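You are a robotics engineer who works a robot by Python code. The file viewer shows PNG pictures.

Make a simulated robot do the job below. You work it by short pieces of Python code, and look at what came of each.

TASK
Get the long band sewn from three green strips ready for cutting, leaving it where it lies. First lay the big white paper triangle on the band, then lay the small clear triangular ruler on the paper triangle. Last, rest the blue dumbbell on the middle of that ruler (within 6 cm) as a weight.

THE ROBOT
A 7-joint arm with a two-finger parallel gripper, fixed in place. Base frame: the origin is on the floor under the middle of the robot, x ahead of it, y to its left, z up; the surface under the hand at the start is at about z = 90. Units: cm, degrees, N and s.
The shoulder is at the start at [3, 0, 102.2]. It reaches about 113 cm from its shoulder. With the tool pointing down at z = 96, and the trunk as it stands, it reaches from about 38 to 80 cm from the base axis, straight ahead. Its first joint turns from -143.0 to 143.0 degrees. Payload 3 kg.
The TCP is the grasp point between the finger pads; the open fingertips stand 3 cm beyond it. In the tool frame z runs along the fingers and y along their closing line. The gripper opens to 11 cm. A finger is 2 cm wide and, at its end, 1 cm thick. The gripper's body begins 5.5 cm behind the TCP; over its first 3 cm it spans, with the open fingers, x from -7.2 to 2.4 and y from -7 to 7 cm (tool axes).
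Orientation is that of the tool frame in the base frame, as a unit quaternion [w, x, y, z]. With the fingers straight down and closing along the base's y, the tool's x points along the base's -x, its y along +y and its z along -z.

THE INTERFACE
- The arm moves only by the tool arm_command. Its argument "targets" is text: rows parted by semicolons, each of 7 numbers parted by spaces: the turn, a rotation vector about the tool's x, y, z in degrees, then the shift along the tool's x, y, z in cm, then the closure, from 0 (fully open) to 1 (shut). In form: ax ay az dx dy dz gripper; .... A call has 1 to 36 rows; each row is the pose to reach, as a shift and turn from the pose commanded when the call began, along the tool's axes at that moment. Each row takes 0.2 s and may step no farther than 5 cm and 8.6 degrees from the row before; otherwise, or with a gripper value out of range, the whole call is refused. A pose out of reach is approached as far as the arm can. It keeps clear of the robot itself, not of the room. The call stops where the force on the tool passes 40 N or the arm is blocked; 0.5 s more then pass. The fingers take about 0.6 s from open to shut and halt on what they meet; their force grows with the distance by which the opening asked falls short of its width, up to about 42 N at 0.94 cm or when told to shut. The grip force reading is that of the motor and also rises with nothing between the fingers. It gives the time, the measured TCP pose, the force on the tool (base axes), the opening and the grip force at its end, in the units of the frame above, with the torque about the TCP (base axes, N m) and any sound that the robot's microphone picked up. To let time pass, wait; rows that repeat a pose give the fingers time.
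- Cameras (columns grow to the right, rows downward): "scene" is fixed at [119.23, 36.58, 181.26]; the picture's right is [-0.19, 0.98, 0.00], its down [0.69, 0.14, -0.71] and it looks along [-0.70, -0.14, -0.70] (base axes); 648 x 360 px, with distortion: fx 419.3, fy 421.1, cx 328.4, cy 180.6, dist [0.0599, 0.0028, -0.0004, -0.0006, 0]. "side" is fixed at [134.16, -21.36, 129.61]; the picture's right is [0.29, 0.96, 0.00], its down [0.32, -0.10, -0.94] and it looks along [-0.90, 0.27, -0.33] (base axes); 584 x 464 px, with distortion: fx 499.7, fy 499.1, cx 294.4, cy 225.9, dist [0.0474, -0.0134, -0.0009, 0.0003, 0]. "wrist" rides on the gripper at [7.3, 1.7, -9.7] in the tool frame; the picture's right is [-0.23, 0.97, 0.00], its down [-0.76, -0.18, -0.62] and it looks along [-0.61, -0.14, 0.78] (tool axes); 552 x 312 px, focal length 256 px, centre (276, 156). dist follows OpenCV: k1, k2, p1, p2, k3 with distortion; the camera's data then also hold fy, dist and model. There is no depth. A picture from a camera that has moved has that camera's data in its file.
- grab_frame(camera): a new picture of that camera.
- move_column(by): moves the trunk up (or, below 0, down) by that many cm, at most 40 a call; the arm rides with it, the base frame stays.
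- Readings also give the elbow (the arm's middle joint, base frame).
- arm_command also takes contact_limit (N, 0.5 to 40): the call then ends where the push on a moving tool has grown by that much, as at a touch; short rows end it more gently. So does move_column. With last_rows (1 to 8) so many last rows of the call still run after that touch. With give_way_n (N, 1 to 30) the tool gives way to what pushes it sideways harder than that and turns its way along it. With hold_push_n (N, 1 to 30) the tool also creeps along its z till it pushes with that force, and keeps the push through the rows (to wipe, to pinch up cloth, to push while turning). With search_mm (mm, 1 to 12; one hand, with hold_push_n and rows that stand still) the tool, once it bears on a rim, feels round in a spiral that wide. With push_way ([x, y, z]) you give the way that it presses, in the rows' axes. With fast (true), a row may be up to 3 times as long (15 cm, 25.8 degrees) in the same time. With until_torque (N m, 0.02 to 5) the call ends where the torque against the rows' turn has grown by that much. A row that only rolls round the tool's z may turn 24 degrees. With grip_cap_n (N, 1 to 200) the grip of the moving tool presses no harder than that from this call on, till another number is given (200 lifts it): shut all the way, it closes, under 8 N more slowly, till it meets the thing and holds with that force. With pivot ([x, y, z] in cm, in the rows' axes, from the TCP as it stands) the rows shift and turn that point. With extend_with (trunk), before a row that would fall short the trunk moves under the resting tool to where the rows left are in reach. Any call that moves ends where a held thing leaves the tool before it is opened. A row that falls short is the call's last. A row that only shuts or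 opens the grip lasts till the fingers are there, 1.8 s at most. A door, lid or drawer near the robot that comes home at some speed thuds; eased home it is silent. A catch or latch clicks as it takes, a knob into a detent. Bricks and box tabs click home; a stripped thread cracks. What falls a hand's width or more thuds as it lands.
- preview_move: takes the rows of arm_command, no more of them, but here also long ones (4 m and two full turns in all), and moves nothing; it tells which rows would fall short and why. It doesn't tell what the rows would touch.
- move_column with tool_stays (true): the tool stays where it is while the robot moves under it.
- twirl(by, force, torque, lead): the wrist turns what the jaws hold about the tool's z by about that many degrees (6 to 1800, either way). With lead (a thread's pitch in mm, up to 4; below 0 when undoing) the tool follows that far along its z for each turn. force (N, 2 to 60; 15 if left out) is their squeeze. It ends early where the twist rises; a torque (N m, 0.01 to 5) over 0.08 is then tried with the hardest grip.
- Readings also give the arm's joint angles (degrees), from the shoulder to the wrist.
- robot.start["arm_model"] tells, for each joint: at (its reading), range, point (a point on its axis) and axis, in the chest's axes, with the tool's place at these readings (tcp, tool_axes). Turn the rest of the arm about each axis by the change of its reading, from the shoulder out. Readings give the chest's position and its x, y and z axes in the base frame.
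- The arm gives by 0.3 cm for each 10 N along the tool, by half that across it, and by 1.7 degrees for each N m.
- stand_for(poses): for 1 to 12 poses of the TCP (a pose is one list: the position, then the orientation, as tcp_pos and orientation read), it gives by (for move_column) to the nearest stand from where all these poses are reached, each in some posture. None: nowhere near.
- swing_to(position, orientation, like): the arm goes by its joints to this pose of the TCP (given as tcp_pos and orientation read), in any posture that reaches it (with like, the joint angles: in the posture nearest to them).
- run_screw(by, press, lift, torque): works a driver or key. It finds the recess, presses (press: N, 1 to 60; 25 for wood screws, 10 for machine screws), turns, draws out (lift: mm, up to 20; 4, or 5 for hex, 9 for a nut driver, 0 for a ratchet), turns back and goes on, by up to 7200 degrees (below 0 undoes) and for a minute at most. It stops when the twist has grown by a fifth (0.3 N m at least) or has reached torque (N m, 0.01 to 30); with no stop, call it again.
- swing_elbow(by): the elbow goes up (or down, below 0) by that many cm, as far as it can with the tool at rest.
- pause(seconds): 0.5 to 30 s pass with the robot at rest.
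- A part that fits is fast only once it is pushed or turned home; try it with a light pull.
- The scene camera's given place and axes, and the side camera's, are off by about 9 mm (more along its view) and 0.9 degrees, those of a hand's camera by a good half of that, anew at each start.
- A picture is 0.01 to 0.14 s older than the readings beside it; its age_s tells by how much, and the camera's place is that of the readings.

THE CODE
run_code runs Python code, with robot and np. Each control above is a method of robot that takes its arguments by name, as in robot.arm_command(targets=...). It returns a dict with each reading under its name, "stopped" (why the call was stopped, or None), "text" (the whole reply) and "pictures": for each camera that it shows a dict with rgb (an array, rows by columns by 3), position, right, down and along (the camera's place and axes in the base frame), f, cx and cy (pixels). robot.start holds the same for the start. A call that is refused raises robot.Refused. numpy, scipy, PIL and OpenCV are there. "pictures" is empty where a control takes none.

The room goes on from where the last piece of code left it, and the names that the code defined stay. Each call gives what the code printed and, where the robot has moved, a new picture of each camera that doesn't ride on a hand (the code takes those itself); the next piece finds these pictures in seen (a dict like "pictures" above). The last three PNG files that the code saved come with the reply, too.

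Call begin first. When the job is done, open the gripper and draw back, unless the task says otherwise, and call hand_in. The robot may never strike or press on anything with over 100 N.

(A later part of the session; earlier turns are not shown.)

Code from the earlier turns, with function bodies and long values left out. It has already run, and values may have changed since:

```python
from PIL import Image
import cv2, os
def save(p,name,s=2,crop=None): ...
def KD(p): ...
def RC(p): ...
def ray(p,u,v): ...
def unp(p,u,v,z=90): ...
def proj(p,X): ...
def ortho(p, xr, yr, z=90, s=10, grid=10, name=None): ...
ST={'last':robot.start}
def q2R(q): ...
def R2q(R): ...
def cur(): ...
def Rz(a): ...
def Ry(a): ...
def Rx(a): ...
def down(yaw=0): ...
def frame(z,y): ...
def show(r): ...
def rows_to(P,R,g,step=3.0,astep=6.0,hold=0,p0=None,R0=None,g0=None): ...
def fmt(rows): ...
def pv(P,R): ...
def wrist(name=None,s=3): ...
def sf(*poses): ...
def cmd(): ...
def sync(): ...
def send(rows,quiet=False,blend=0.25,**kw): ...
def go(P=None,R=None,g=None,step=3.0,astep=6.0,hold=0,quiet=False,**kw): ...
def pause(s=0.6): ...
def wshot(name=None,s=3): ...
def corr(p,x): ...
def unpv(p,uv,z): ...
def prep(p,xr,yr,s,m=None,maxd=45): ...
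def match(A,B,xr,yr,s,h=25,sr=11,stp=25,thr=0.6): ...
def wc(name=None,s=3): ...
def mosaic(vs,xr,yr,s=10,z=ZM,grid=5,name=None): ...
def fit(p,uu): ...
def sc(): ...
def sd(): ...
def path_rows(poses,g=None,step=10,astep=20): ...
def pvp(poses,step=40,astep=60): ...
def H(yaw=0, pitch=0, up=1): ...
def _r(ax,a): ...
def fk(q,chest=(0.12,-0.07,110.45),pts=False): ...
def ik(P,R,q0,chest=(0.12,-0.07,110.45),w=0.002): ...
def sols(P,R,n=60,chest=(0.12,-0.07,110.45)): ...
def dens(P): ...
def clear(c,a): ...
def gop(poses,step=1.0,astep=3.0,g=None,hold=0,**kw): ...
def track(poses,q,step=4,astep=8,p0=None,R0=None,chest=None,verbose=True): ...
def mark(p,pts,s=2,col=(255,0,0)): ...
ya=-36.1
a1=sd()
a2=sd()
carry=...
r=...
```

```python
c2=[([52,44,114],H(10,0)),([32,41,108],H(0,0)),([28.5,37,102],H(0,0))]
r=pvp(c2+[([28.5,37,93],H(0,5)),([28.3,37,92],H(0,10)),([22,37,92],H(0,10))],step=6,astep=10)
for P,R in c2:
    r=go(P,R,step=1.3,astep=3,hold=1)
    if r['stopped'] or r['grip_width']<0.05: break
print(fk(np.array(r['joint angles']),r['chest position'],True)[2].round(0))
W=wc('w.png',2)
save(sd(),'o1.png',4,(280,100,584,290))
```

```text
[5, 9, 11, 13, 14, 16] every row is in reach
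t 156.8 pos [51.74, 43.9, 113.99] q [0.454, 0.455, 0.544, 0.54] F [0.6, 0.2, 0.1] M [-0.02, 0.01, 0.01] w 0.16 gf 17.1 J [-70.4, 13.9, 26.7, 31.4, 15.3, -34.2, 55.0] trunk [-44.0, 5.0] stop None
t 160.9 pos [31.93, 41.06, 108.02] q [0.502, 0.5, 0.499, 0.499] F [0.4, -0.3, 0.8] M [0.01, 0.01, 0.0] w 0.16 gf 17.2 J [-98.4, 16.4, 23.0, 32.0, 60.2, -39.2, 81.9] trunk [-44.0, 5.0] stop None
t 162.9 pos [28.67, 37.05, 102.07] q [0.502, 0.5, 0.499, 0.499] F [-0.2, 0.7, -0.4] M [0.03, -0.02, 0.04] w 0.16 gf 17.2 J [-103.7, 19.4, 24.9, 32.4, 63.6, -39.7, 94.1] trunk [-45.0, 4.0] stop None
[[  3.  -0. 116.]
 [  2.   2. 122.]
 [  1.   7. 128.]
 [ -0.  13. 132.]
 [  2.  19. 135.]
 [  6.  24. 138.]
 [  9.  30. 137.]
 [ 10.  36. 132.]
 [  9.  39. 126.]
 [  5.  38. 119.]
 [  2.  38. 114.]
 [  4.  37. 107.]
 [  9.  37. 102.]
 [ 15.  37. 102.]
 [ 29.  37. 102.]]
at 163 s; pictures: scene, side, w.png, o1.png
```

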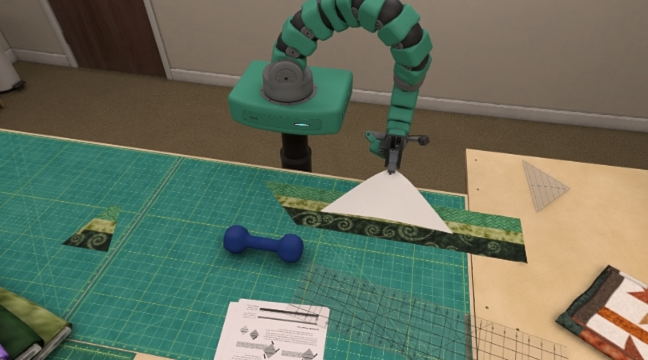

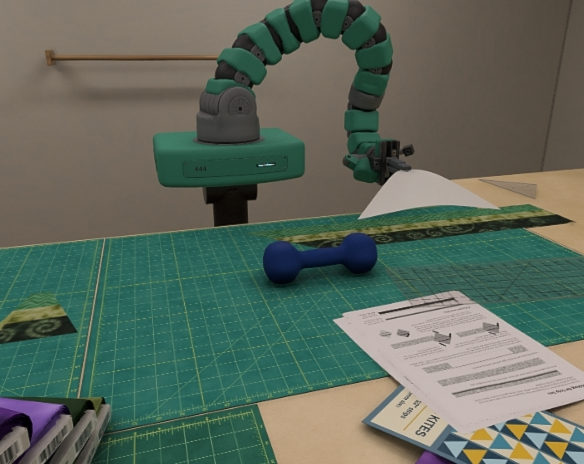

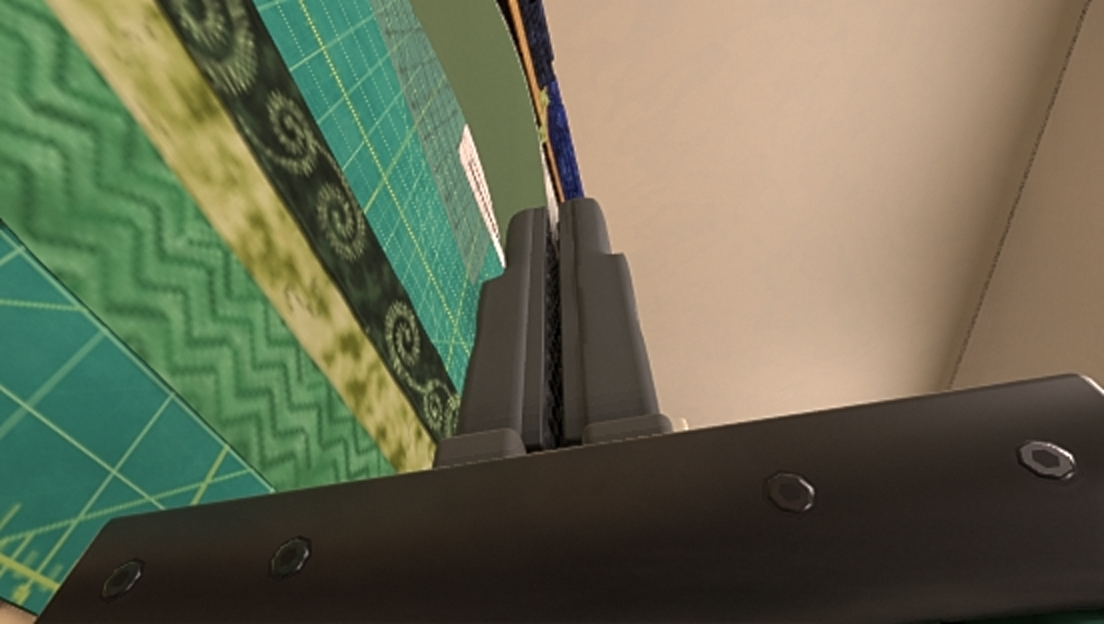

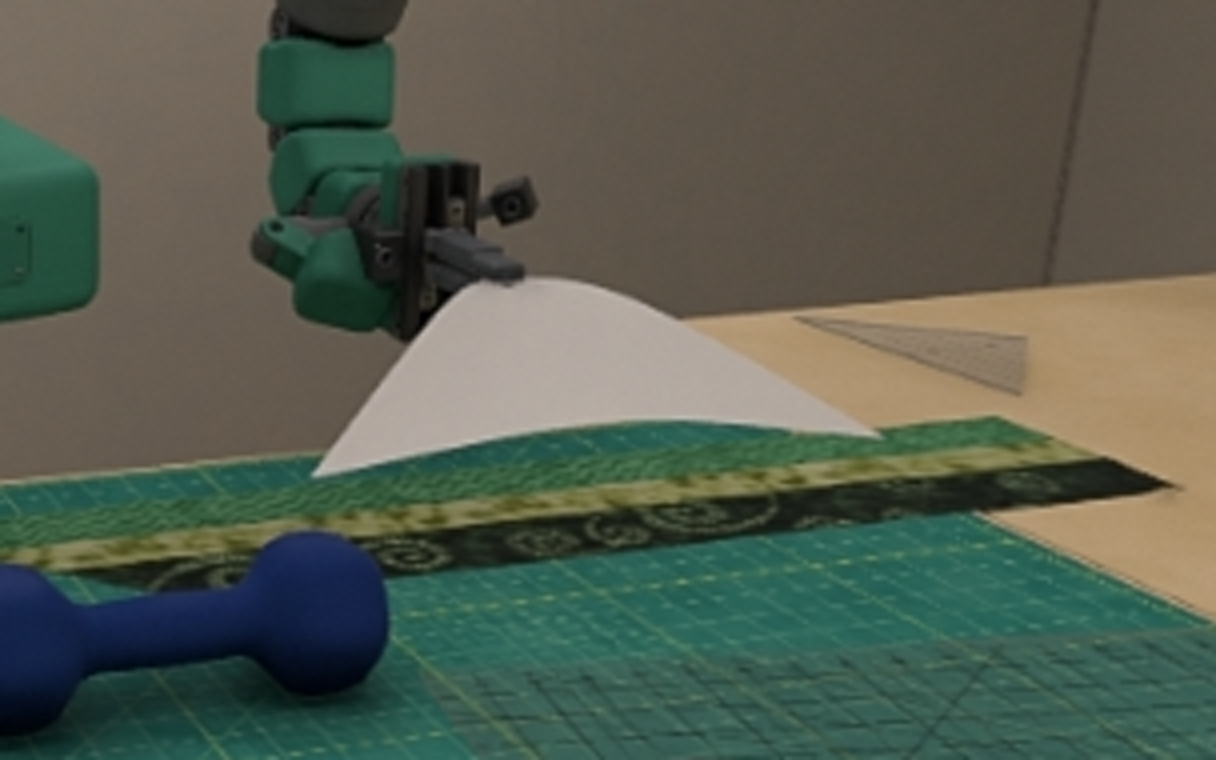

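```python
r=go([30.3,37,101],H(0,4),step=0.8,astep=2)
r=go([30.0,37,97.5],H(0,8),step=0.5,astep=1.5,contact_limit=4)
a1=sd(); b1=sc()
if not r['stopped']:
    r=gop([([28.8,37,95.5],H(0,11)),([28.4,37,93.0],H(0,12))],step=0.35,astep=1,hold=2,contact_limit=4)
W=wc('w.png',2)
Image.fromarray(np.vstack([cv2.resize(a['rgb'][130:270,280:584],None,fx=4,fy=4,interpolation=cv2.INTER_CUBIC) for a in (a1,sd())])).save('o1.png')
ortho(sc(),(15,60),(0,80),z=90.4,name='o2.png',s=15,grid=5);
```

```text
t 165.4 pos [30.35, 36.95, 100.92] q [0.481, 0.518, 0.517, 0.483] F [0.5, 0.8, 0.1] M [0.0, 0.01, -0.01] w 0.16 gf 16.6 J [-99.5, 19.2, 23.5, 32.8, 61.6, -38.2, 93.7] trunk [-45.0, 4.0] stop None
t 167.8 pos [30.08, 36.98, 97.59] q [0.464, 0.534, 0.534, 0.463] F [0.4, 0.1, 0.3] M [0.01, 0.02, 0.02] w 0.16 gf 16.7 J [-98.7, 20.8, 18.2, 32.1, 68.1, -34.2, 97.8] trunk [-45.0, 4.0] stop None
t 171.5 pos [28.38, 36.97, 92.95] q [0.445, 0.55, 0.548, 0.446] F [-0.6, 0.2, 0.3] M [-0.04, -0.01, -0.01] w 0.15 gf 17.2 J [-102.6, 22.6, 19.3, 31.0, 67.7, -32.4, 99.7] trunk [-45.0, 4.0] stop None
at 172 s; pictures: scene, side, w.png, o1.png, o2.png
```

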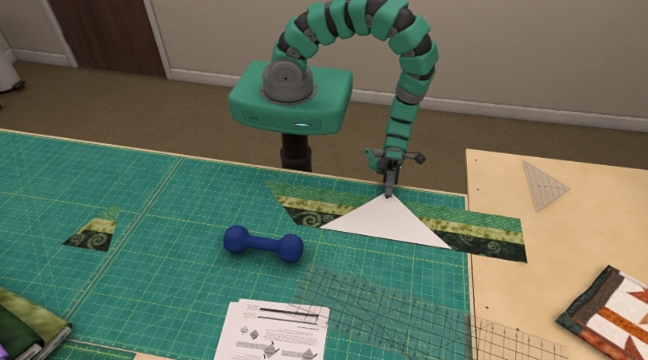

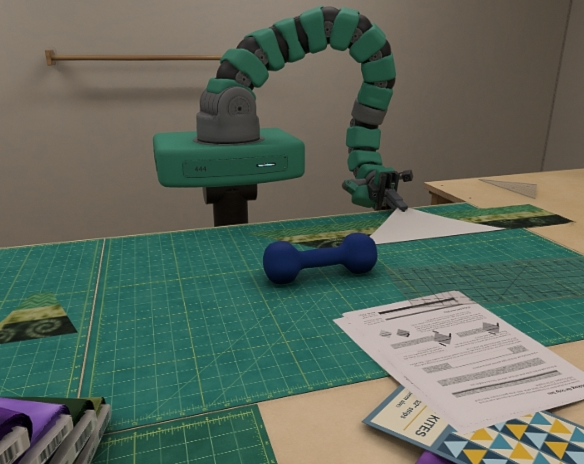

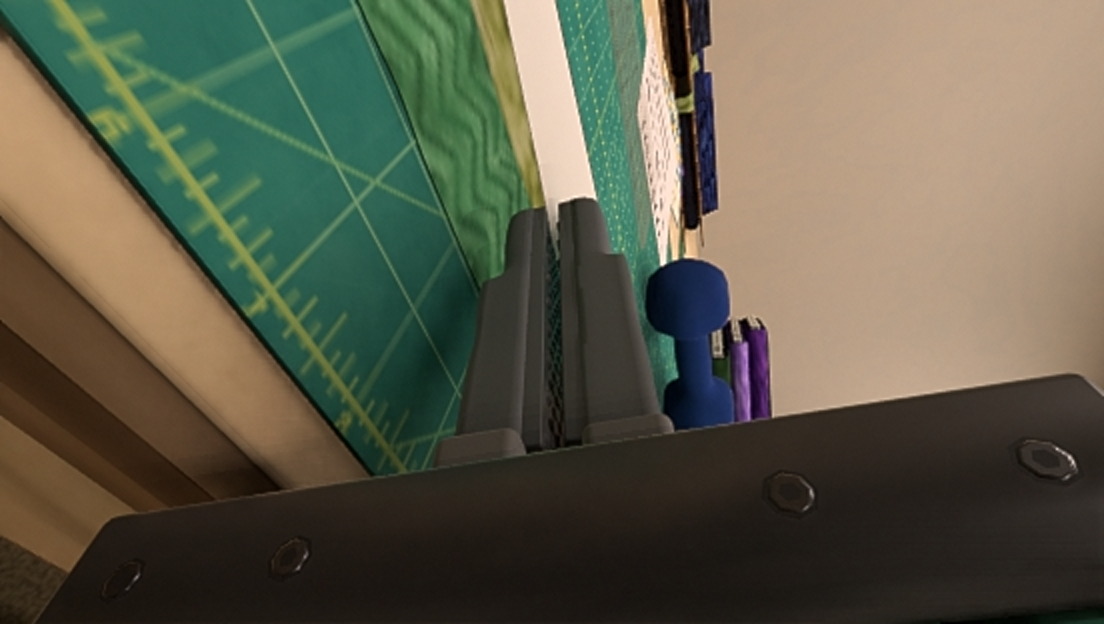

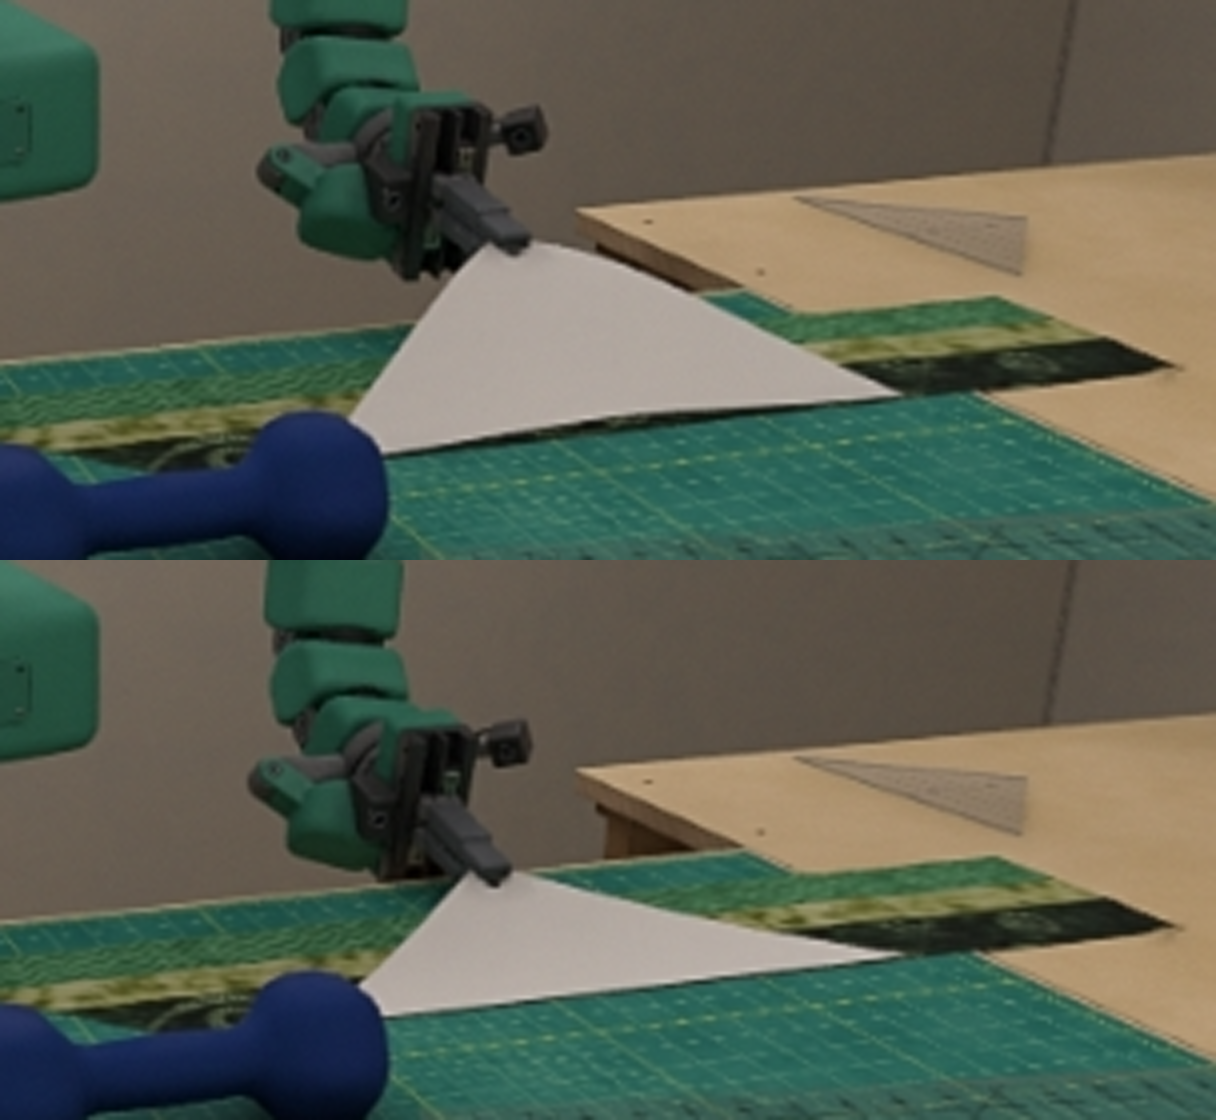

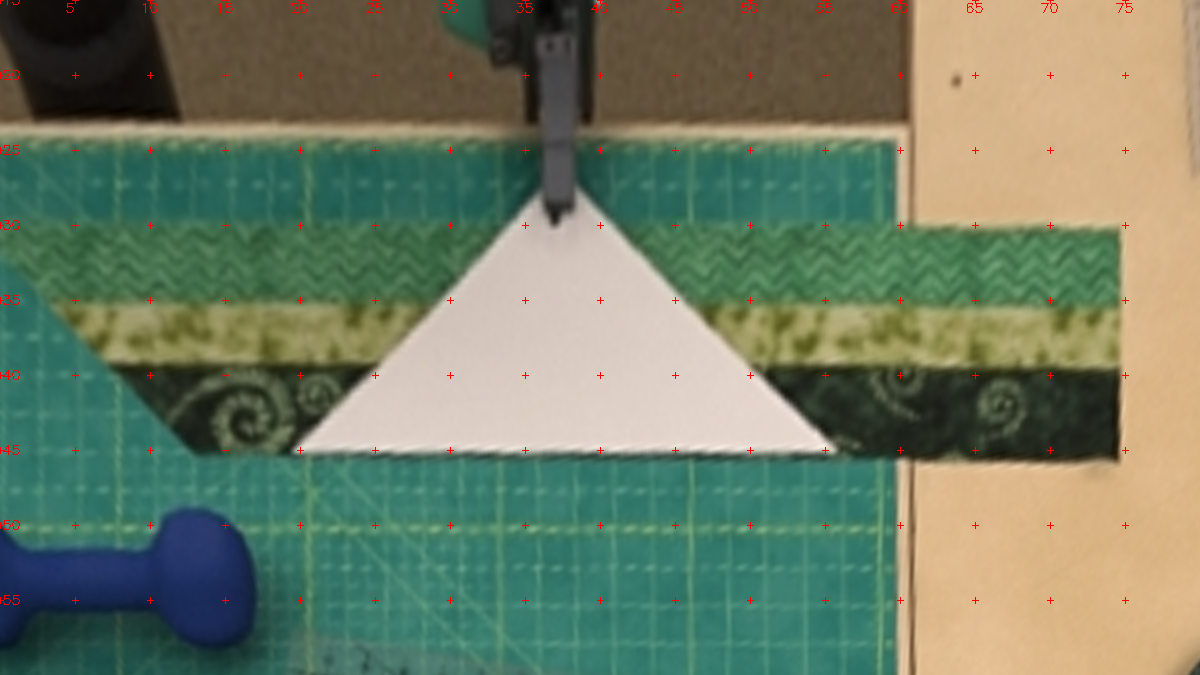

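```python
def paper_edge(p):
    im=ortho(p,(35,50),(15,60),z=90.4,s=20,grid=0).astype(float)
    b=im[...,2]; out=[]
    for y in (25,37,49):
        col=b[:,int((y-15)*20)-10:int((y-15)*20)+10].mean(1); th=(col.max()+col.min())/2
        out.append(round(35+np.nonzero(col>th)[0].max()/20,2))
    return out
print(paper_edge(sc()))
r=send([[0,0,0,0,0,0,g] for g in (0.97,0.94,0.91,0.89,0.89,0.89)])
print(paper_edge(sc()))
Wa=wc()
p,R=cmd()
r=go(p-R[:,2]*1.0,R,step=0.25,hold=1)
print(paper_edge(sc()))
Wb=wc()
Image.fromarray(np.hstack([cv2.resize(w['rgb'][:,150:400],None,fx=3,fy=3,interpolation=cv2.INTER_CUBIC) for w in (Wa,Wb)])).save('w.png')
```

```text
[np.float64(45.1), np.float64(45.05), np.float64(45.15)]
t 173.3 pos [28.39, 36.99, 92.92] q [0.445, 0.55, 0.548, 0.446] F [-0.5, -0.5, -0.3] M [-0.02, -0.01, -0.02] w 1.47 gf 0.1 J [-102.6, 22.6, 19.4, 31.0, 67.7, -32.3, 99.6] trunk [-45.0, 4.0] stop None
[np.float64(45.15), np.float64(45.1), np.float64(45.2)]
t 174.6 pos [27.39, 37.08, 93.24] q [0.445, 0.55, 0.549, 0.446] F [-1.0, 0.5, 0.1] M [-0.01, -0.02, 0.02] w 1.18 gf 0.1 J [-104.1, 22.4, 19.8, 31.1, 68.4, -32.5, 99.8] trunk [-45.0, 4.0] stop None
[np.float64(45.1), np.float64(45.05), np.float64(45.15)]
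at 175 s; pictures: scene, side, w.png
```

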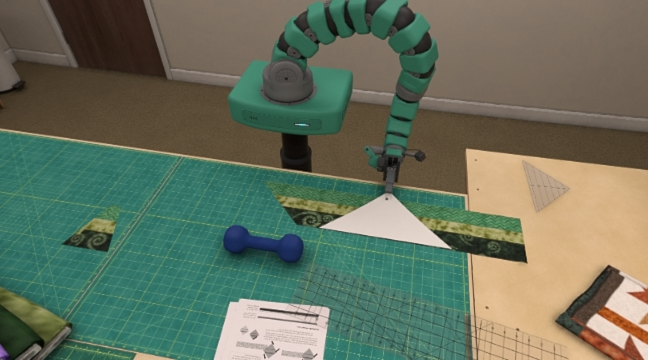

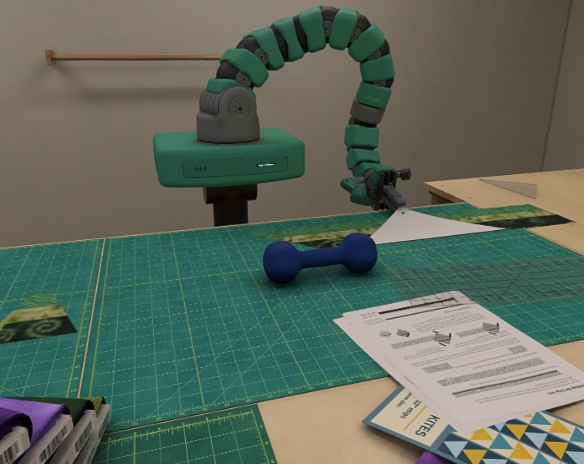

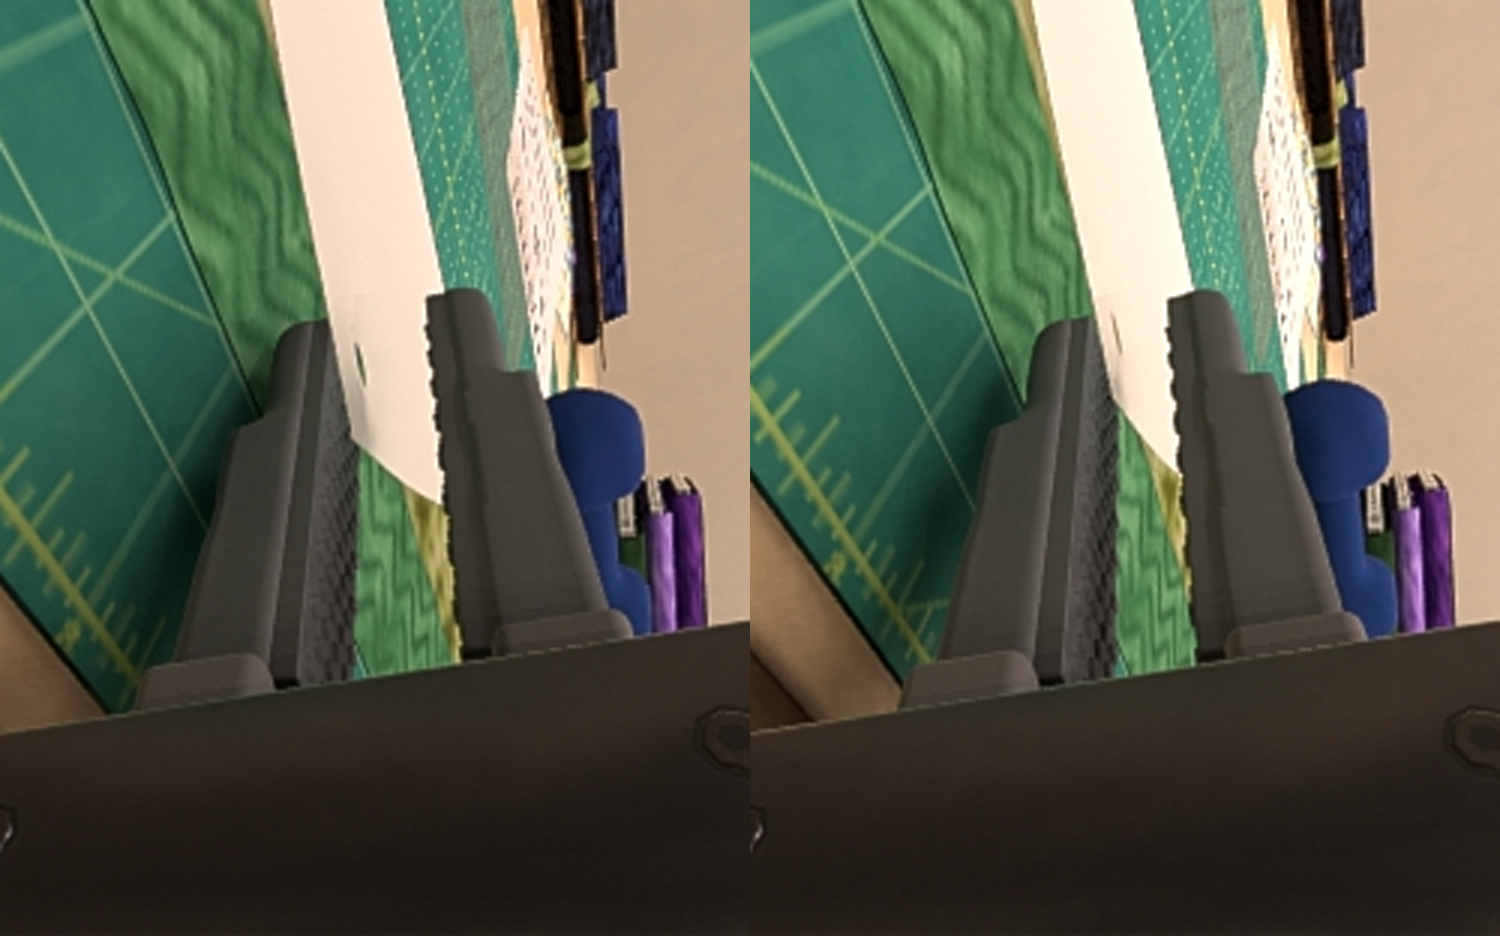

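```python
r=go([23.5,37,93.2],H(0,12),step=0.3,hold=1)
print(paper_edge(sc()))
r=go([22,38,104],H(0,15),step=1.2,hold=1)
print(paper_edge(sc()))
W=wc('w.png',2)
ortho(sc(),(15,60),(0,80),z=90.4,name='o2.png',s=15,grid=5);
```

```text
t 177.9 pos [23.45, 36.97, 93.13] q [0.445, 0.55, 0.549, 0.446] F [1.1, 0.2, 0.4] M [-0.03, -0.01, 0.02] w 1.18 gf 0.1 J [-111.4, 22.3, 21.9, 30.6, 71.8, -32.7, 99.6] trunk [-45.0, 4.0] stop None
[np.float64(45.1), np.float64(45.05), np.float64(45.15)]
t 180.4 pos [21.95, 37.98, 103.88] q [0.431, 0.558, 0.563, 0.431] F [-0.1, 0.3, -0.1] M [-0.02, -0.01, 0.04] w 1.18 gf 0.1 J [-107.6, 15.1, 22.1, 33.3, 74.7, -35.1, 89.0] trunk [-45.0, 4.0] stop None
[np.float64(45.1), np.float64(45.05), np.float64(45.15)]
at 180 s; pictures: scene, side, w.png, o2.png
```

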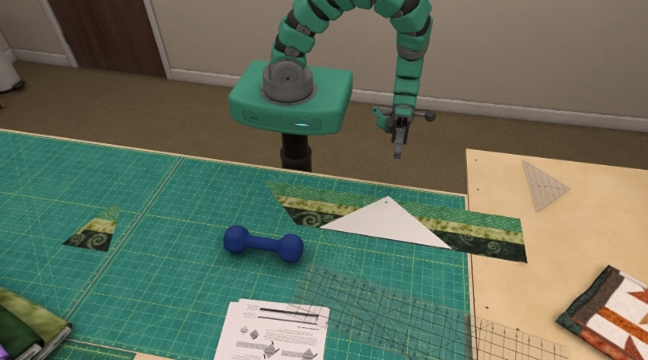

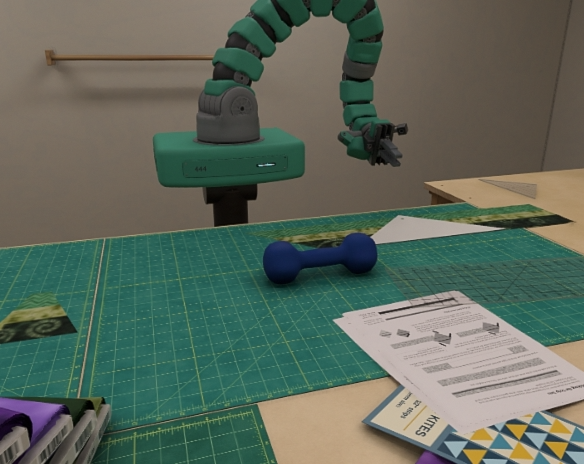

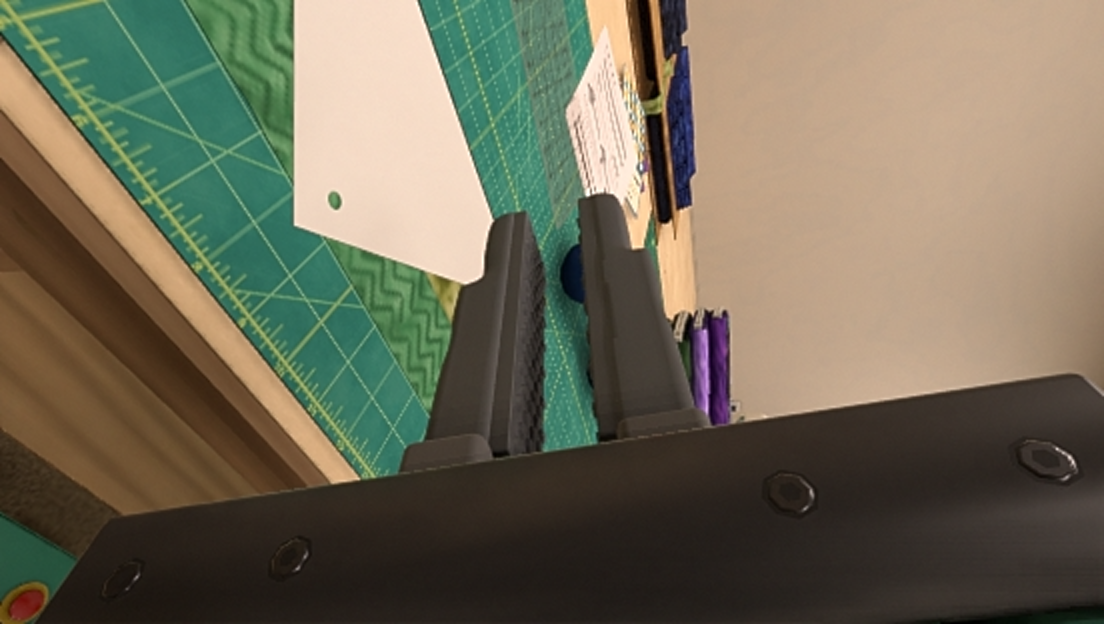

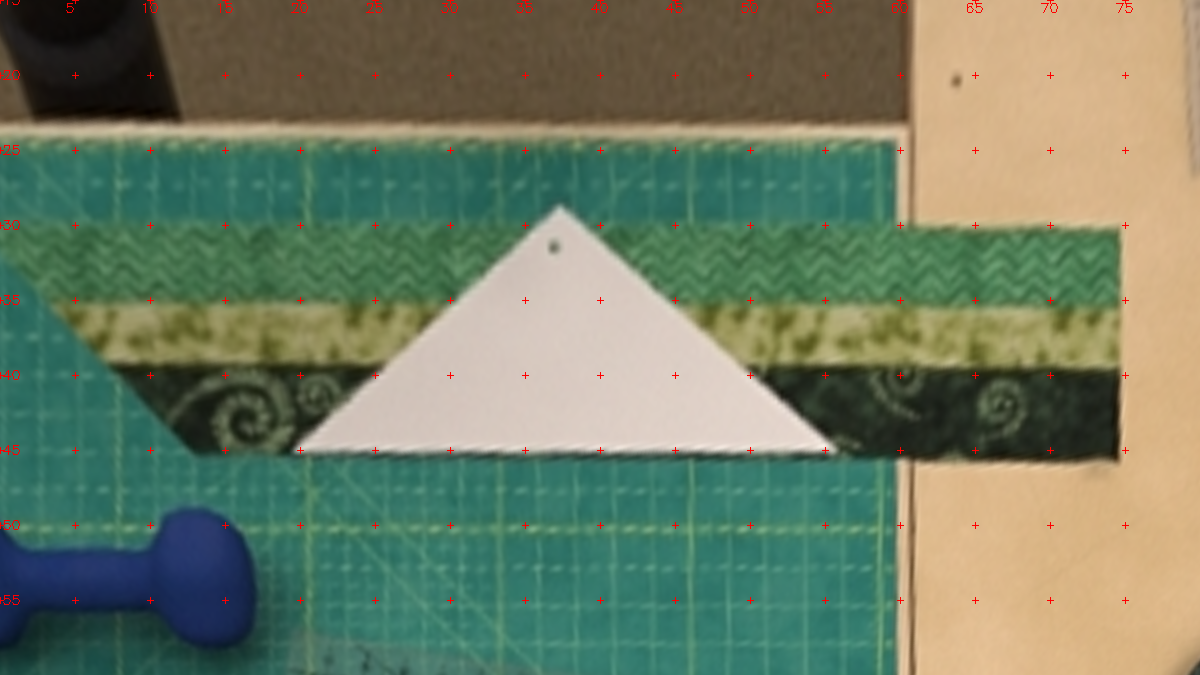

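```python
back=[([38,48,114],H(25,20)),([42,56,116],H(53,25)),([36,48,114],H(53,60)),([33,45,112],H(53,90)),([25,55,110],down(30)),([18,68,106],down(90))]
T=track(back,np.array(ST['last']['joint angles']))
r=pvp(back,step=12,astep=20)
for lean in (0,5,10,15,20):
    R=Rx(lean)@down(92.7)
    tip=np.array([14.8,81.5,90.5]); P=tip-3*R[:,2]
    print(lean,R[:,2].round(2),sf((P,R)),sf((P+[0,0,4],R)))
for y in (70,72,74,76,78): print(y,sf(([14,y,93.1],down(25)),([14,y,99],down(25))))
```

```text
[ 38.  48. 114.] [-75.  10.  14.  34.  40. -26.  64.] err 0.0
[ 42.  56. 116.] [-62.  10.  14.  31.   7. -14.  60.] err 0.0
[ 36.  48. 114.] [-53.   8.  -6.  29.  34.   5.  66.] err 0.0
[ 33.  45. 112.] [-45.  11. -11.  22.  22.  20.  83.] err 0.0
[ 25.  55. 110.] [-58.  14.  -9.  19.  15.  21.  33.] err 0.0
[ 18.  68. 106.] [-66.  21.  -8.  10.   7.  26. -11.] err 0.0
[2, 4, 6, 8, 12, 16] every row is in reach
0 [ 0.  0. -1.] by: None by: None
5 [ 0.    0.09 -1.  ] by: None by: None
10 [ 0.    0.17 -0.98] by: None by: None
15 [ 0.    0.26 -0.97] by: 0.0 by: 0.0
20 [ 0.    0.34 -0.94] by: 0.0 by: 0.0
70 by: 0.0
72 by: 0.0
74 by: 0.0
76 by: 0.0
78 by: None
at 180 s; pictures: scene, side
```

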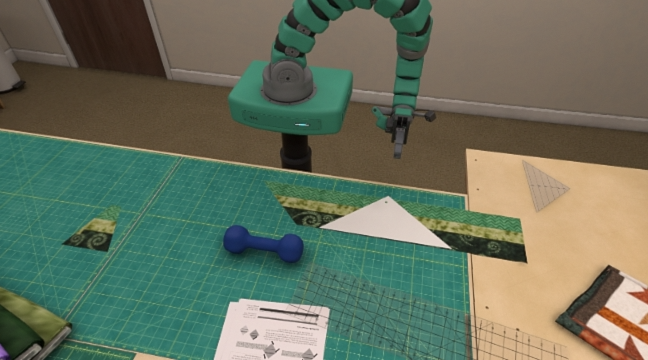

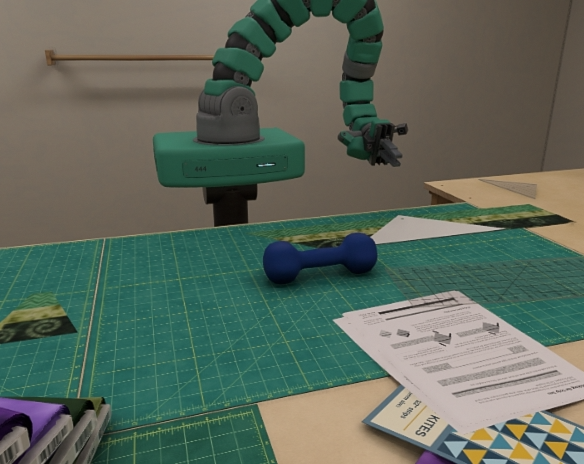

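```python
for P,R in back[:-1]:
    r=go(P,R,step=2.5,astep=5,g=0.0)
    if r['stopped']: break
r=go([15,72,105],down(92),step=2.5,astep=5,hold=2)
W=wc('w.png',3)
ortho(W,(-3,35),(60,98),z=90.3,name='o2.png',s=25,grid=5);
```

```text
t 182.6 pos [37.92, 48.02, 113.95] q [0.309, 0.44, 0.693, 0.48] F [-0.4, 0.6, 0.1] M [-0.01, -0.01, 0.01] w 11.01 gf 0.1 J [-72.5, 10.5, -3.4, 33.9, 55.2, -19.2, 82.3] trunk [-45.0, 4.0] stop None
t 184.8 pos [42.02, 55.92, 116.0] q [0.17, 0.268, 0.8, 0.508] F [0.7, 1.0, -0.5] M [-0.02, 0.0, -0.01] w 11.01 gf 0.1 J [-56.3, 10.5, -0.2, 30.9, 4.8, -13.3, 88.1] trunk [-45.0, 4.0] stop None
t 186.8 pos [36.01, 47.9, 114.03] q [0.081, 0.305, 0.917, 0.245] F [-0.2, 0.2, -1.5] M [0.03, -0.02, 0.03] w 11.01 gf 0.2 J [-54.9, 7.8, -2.1, 28.7, 7.8, 4.0, 87.1] trunk [-45.0, 4.0] stop None
t 188.5 pos [33.05, 45.07, 112.1] q [0.002, 0.316, 0.949, -0.001] F [-0.2, -0.6, -0.1] M [-0.03, -0.02, -0.04] w 11.01 gf 0.0 J [-53.9, 11.1, -2.7, 22.4, 5.1, 19.0, 91.0] trunk [-45.0, 4.0] stop None
t 191.8 pos [24.93, 54.92, 109.86] q [-0.002, -0.259, 0.966, 0.001] F [0.3, -0.8, -0.2] M [-0.01, -0.03, -0.02] w 11.01 gf 0.1 J [-69.8, 14.1, 1.5, 19.2, -2.2, 20.3, 38.8] trunk [-45.0, 4.0] stop None
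t 195.9 pos [15.15, 72.09, 105.34] q [-0.002, 0.719, -0.695, -0.003] F [0.9, -0.6, 0.0] M [0.01, 0.03, 0.02] w 11.01 gf 0.0 J [-76.8, 23.8, -2.5, 5.9, 1.6, 28.2, -10.6] trunk [-45.0, 4.0] stop None
at 196 s; pictures: scene, side, w.png, o2.png
```

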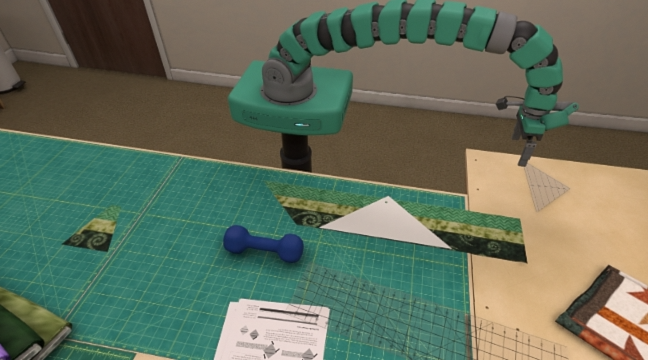

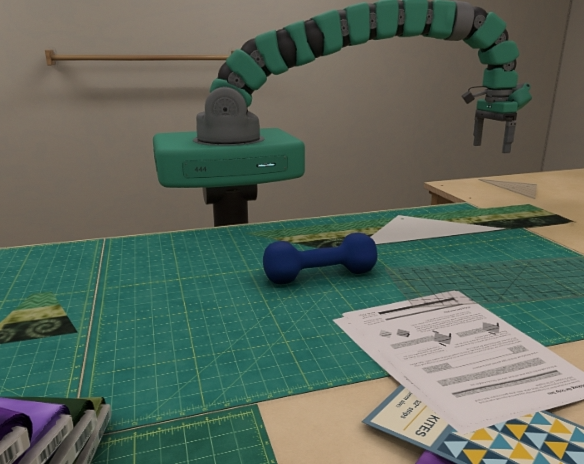

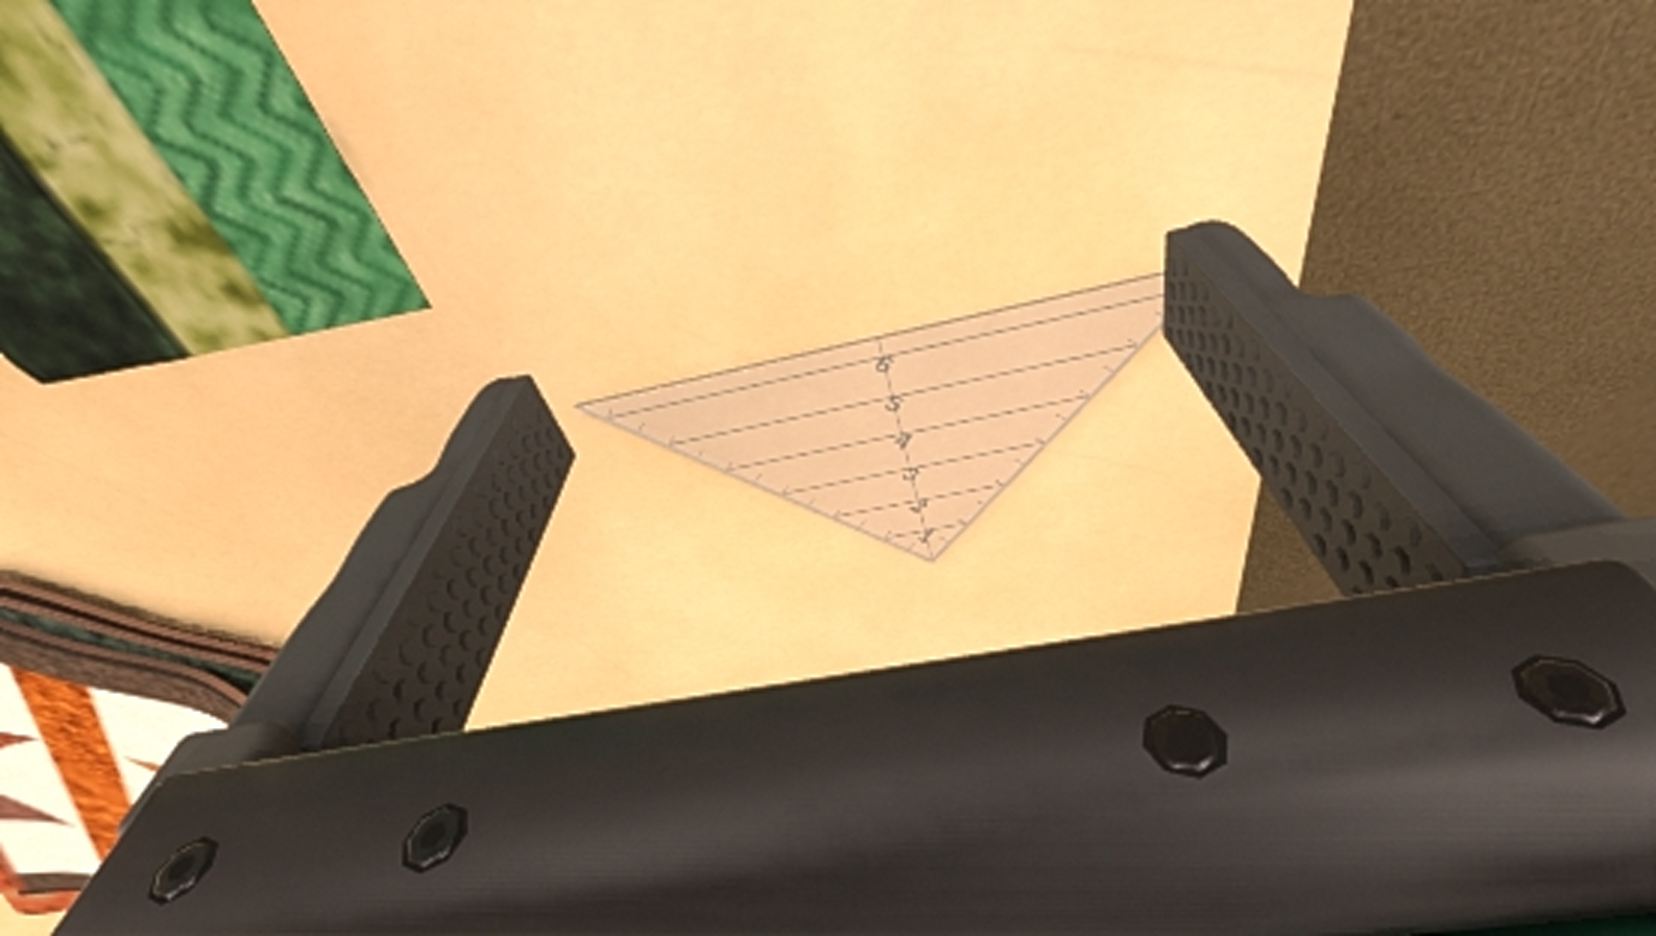

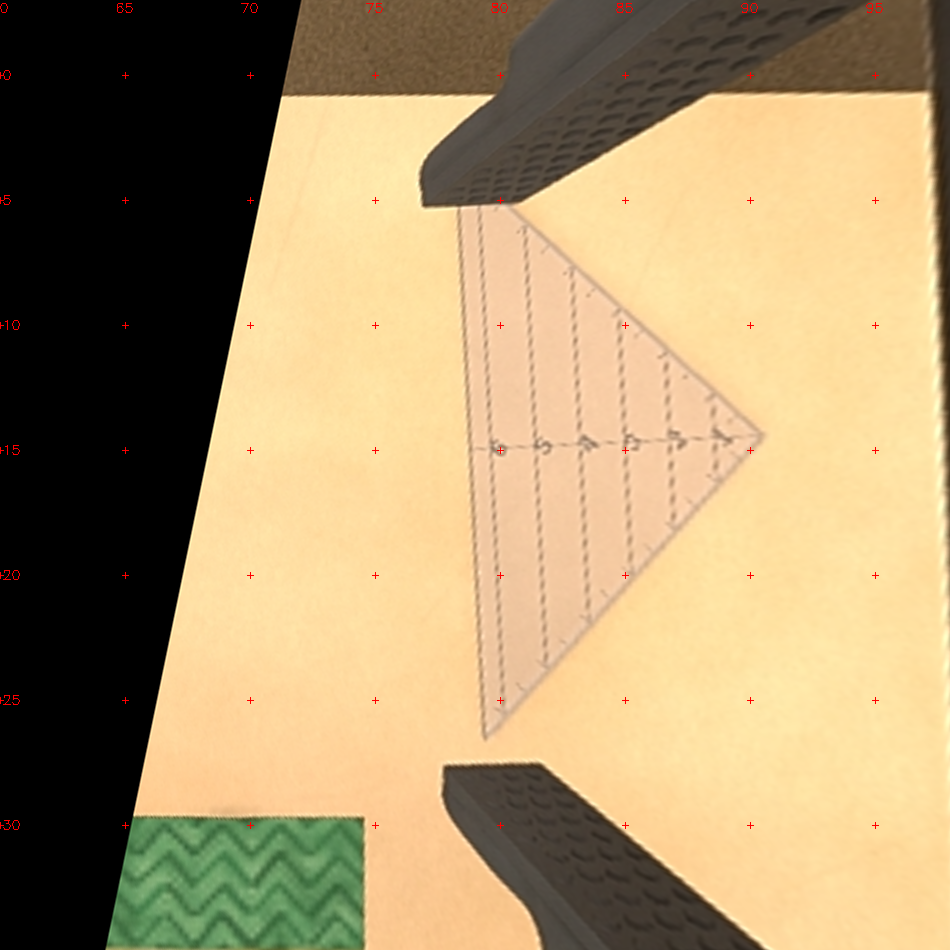

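```python
def touch(P,R,zmin,lim=2.5,step=0.1,tries=4):
    for k in range(tries):
        r=go([P[0],P[1],zmin],R,step=step,contact_limit=lim,quiet=True)
        r2=robot.pause(seconds=0.5); ST['last']=r2
        print('touch',r2['tcp_pos'],r2['mean force'],r2['moment'],'stopped' if r['stopped'] else 'end')
        if r2['mean force'][2]>1.2 or not r['stopped']: break
    return r2
go([15,72,95],down(92),step=1.5,g=0.4,hold=1)
go([15,72,93.8],down(92),step=0.5,hold=1)
rt=touch([15,72],down(92),92.5)
go([15,72,96],down(92),step=1)
RL=Rx(19)@down(92.7)
r=pvp([([14.8,81.7,96],RL),([14.8,81.7,93.3],RL)],step=3,astep=6)
go([14.8,81.7,96],RL,step=1.5,astep=3,hold=1)
go([14.8,81.7,94.4],RL,step=0.5,hold=1)
rr=touch([14.8,81.7],RL,92.8)
W=wc('w.png',2)
```

```text
t 197.9 pos [15.15, 72.12, 94.97] q [0.002, 0.72, -0.694, 0.001] F [0.3, -0.2, 0.8] M [-0.01, 0.0, -0.05] w 8.3 gf 0.0 J [-79.2, 26.5, -1.0, 6.6, 0.3, 24.7, -11.0] trunk [-45.0, 4.0] stop None
t 199.2 pos [15.02, 71.93, 93.72] q [0.002, 0.72, -0.694, 0.0] F [0.0, 0.2, -0.4] M [-0.01, 0.03, 0.0] w 6.8 gf 0.1 J [-79.0, 26.9, -1.1, 6.6, 0.4, 24.4, -11.1] trunk [-45.0, 4.0] stop None
touch [14.97, 72.05, 93.08] [0.0, 0.22, 2.1] [-0.03, -0.04, -0.04] stopped
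t 203.7 pos [14.94, 71.9, 95.87] q [0.0, 0.717, -0.698, 0.0] F [0.8, 0.4, 0.1] M [0.02, 0.0, -0.04] w 6.81 gf 0.1 J [-78.5, 26.1, -1.5, 6.8, 0.5, 24.9, -10.4] trunk [-45.2, 3.8] stop None
[4, 5] every row is in reach
t 205.9 pos [14.95, 81.79, 95.89] q [-0.121, 0.713, -0.681, -0.111] F [-0.4, -0.2, -0.5] M [0.01, 0.0, 0.03] w 6.83 gf 0.0 J [-77.0, 28.5, -2.7, 4.0, 2.9, 19.9, -11.1] trunk [-45.2, 3.8] stop None
t 207.0 pos [14.87, 81.94, 94.26] q [-0.121, 0.713, -0.681, -0.112] F [0.5, -0.7, 0.3] M [0.02, -0.01, 0.0] w 6.63 gf 0.0 J [-76.8, 29.1, -2.8, 3.7, 2.7, 19.7, -11.0] trunk [-45.2, 3.8] stop None
touch [14.88, 81.64, 93.51] [-0.24, 0.43, 1.56] [-0.01, 0.1, 0.0] stopped
at 210 s; pictures: scene, side, w.png
```

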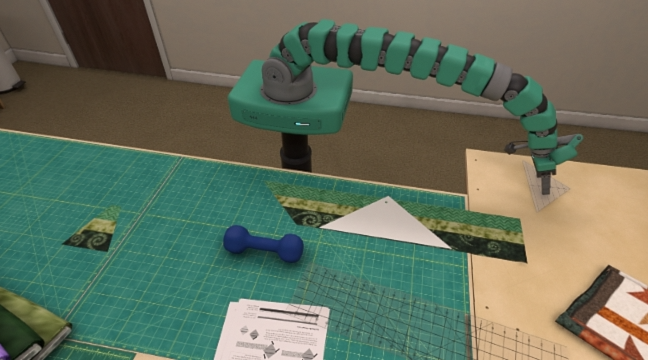

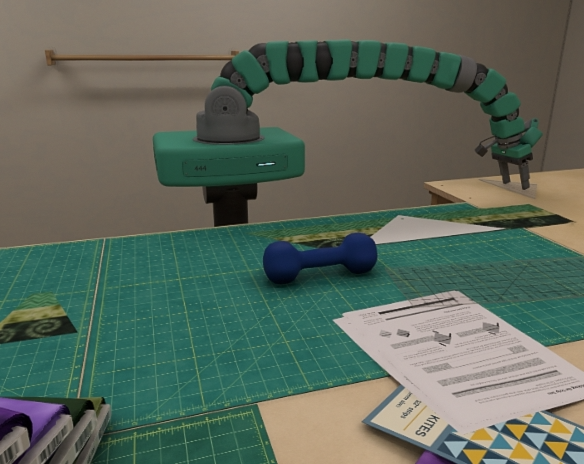

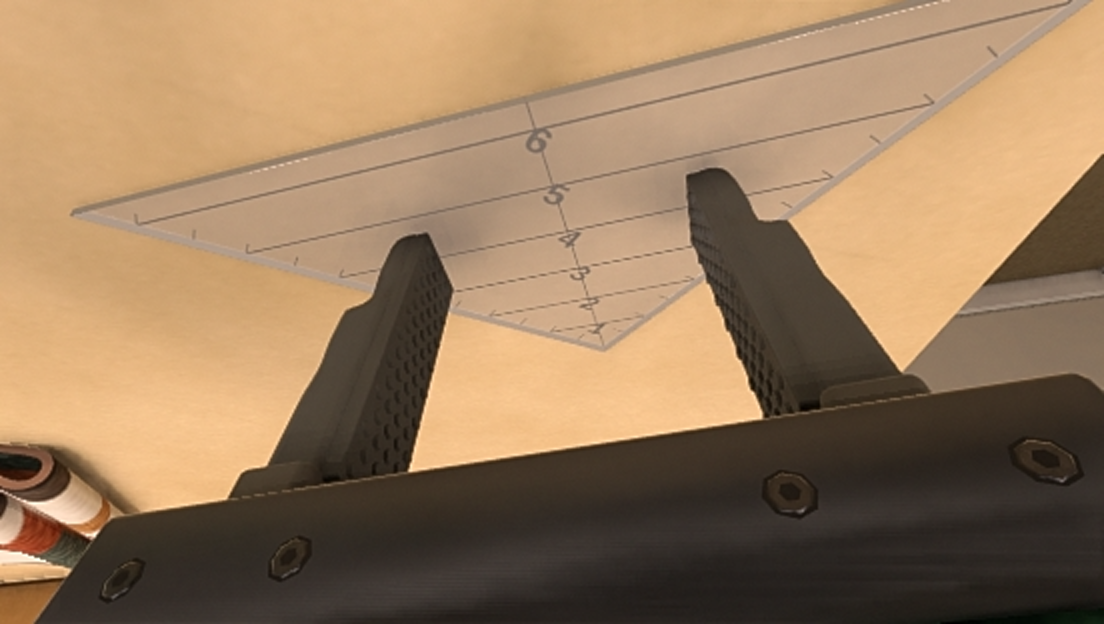

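```python
p,R=cmd()
pw=[float(v) for v in R.T@np.array([0,0,-1.])]
r=go(hold=3,hold_push_n=3.5,push_way=pw)
p,R=cmd()
r=go(p+[-0.3,-11,0],RL,step=0.5,hold_push_n=3.5,push_way=pw)
pause()
Wa=wc('w.png',2)
p,R=cmd()
go(p+[0,0,2],R,step=0.5,quiet=True)
go([14.5,66,103],down(92),step=1.5,astep=4,g=0,hold=2)
Wb=wc()
ortho(Wb,(-3,35),(55,93),z=90.3,name='o2.png',s=25,grid=5);
```

```text
t 211.1 pos [14.89, 81.65, 93.48] q [-0.12, 0.713, -0.682, -0.114] F [-0.3, -1.2, 2.3] M [-0.03, 0.11, 0.04] w 6.63 gf 0.1 J [-76.5, 29.3, -3.0, 3.8, 3.1, 19.4, -11.3] trunk [-45.2, 3.8] stop None
t 216.2 pos [14.64, 70.58, 93.52] q [-0.117, 0.714, -0.68, -0.118] F [0.6, -0.1, 5.2] M [-0.03, 0.15, -0.03] w 6.63 gf 0.1 J [-75.8, 21.7, -3.1, 17.2, 12.2, 9.3, -21.0] trunk [-45.2, 3.8] stop None
pos [14.64, 70.58, 93.52] meanF [0.22, 0.7, 4.39] M [0.0, 0.14, -0.01] w 6.63
t 219.7 pos [14.11, 66.23, 103.02] q [-0.003, 0.72, -0.694, 0.003] F [-0.2, -0.5, 0.4] M [-0.04, 0.02, 0.01] w 11.02 gf 0.1 J [-71.8, 20.1, -6.8, 13.0, 6.8, 22.3, -11.2] trunk [-45.2, 3.8] stop None
at 220 s; pictures: scene, side, w.png, o2.png
```

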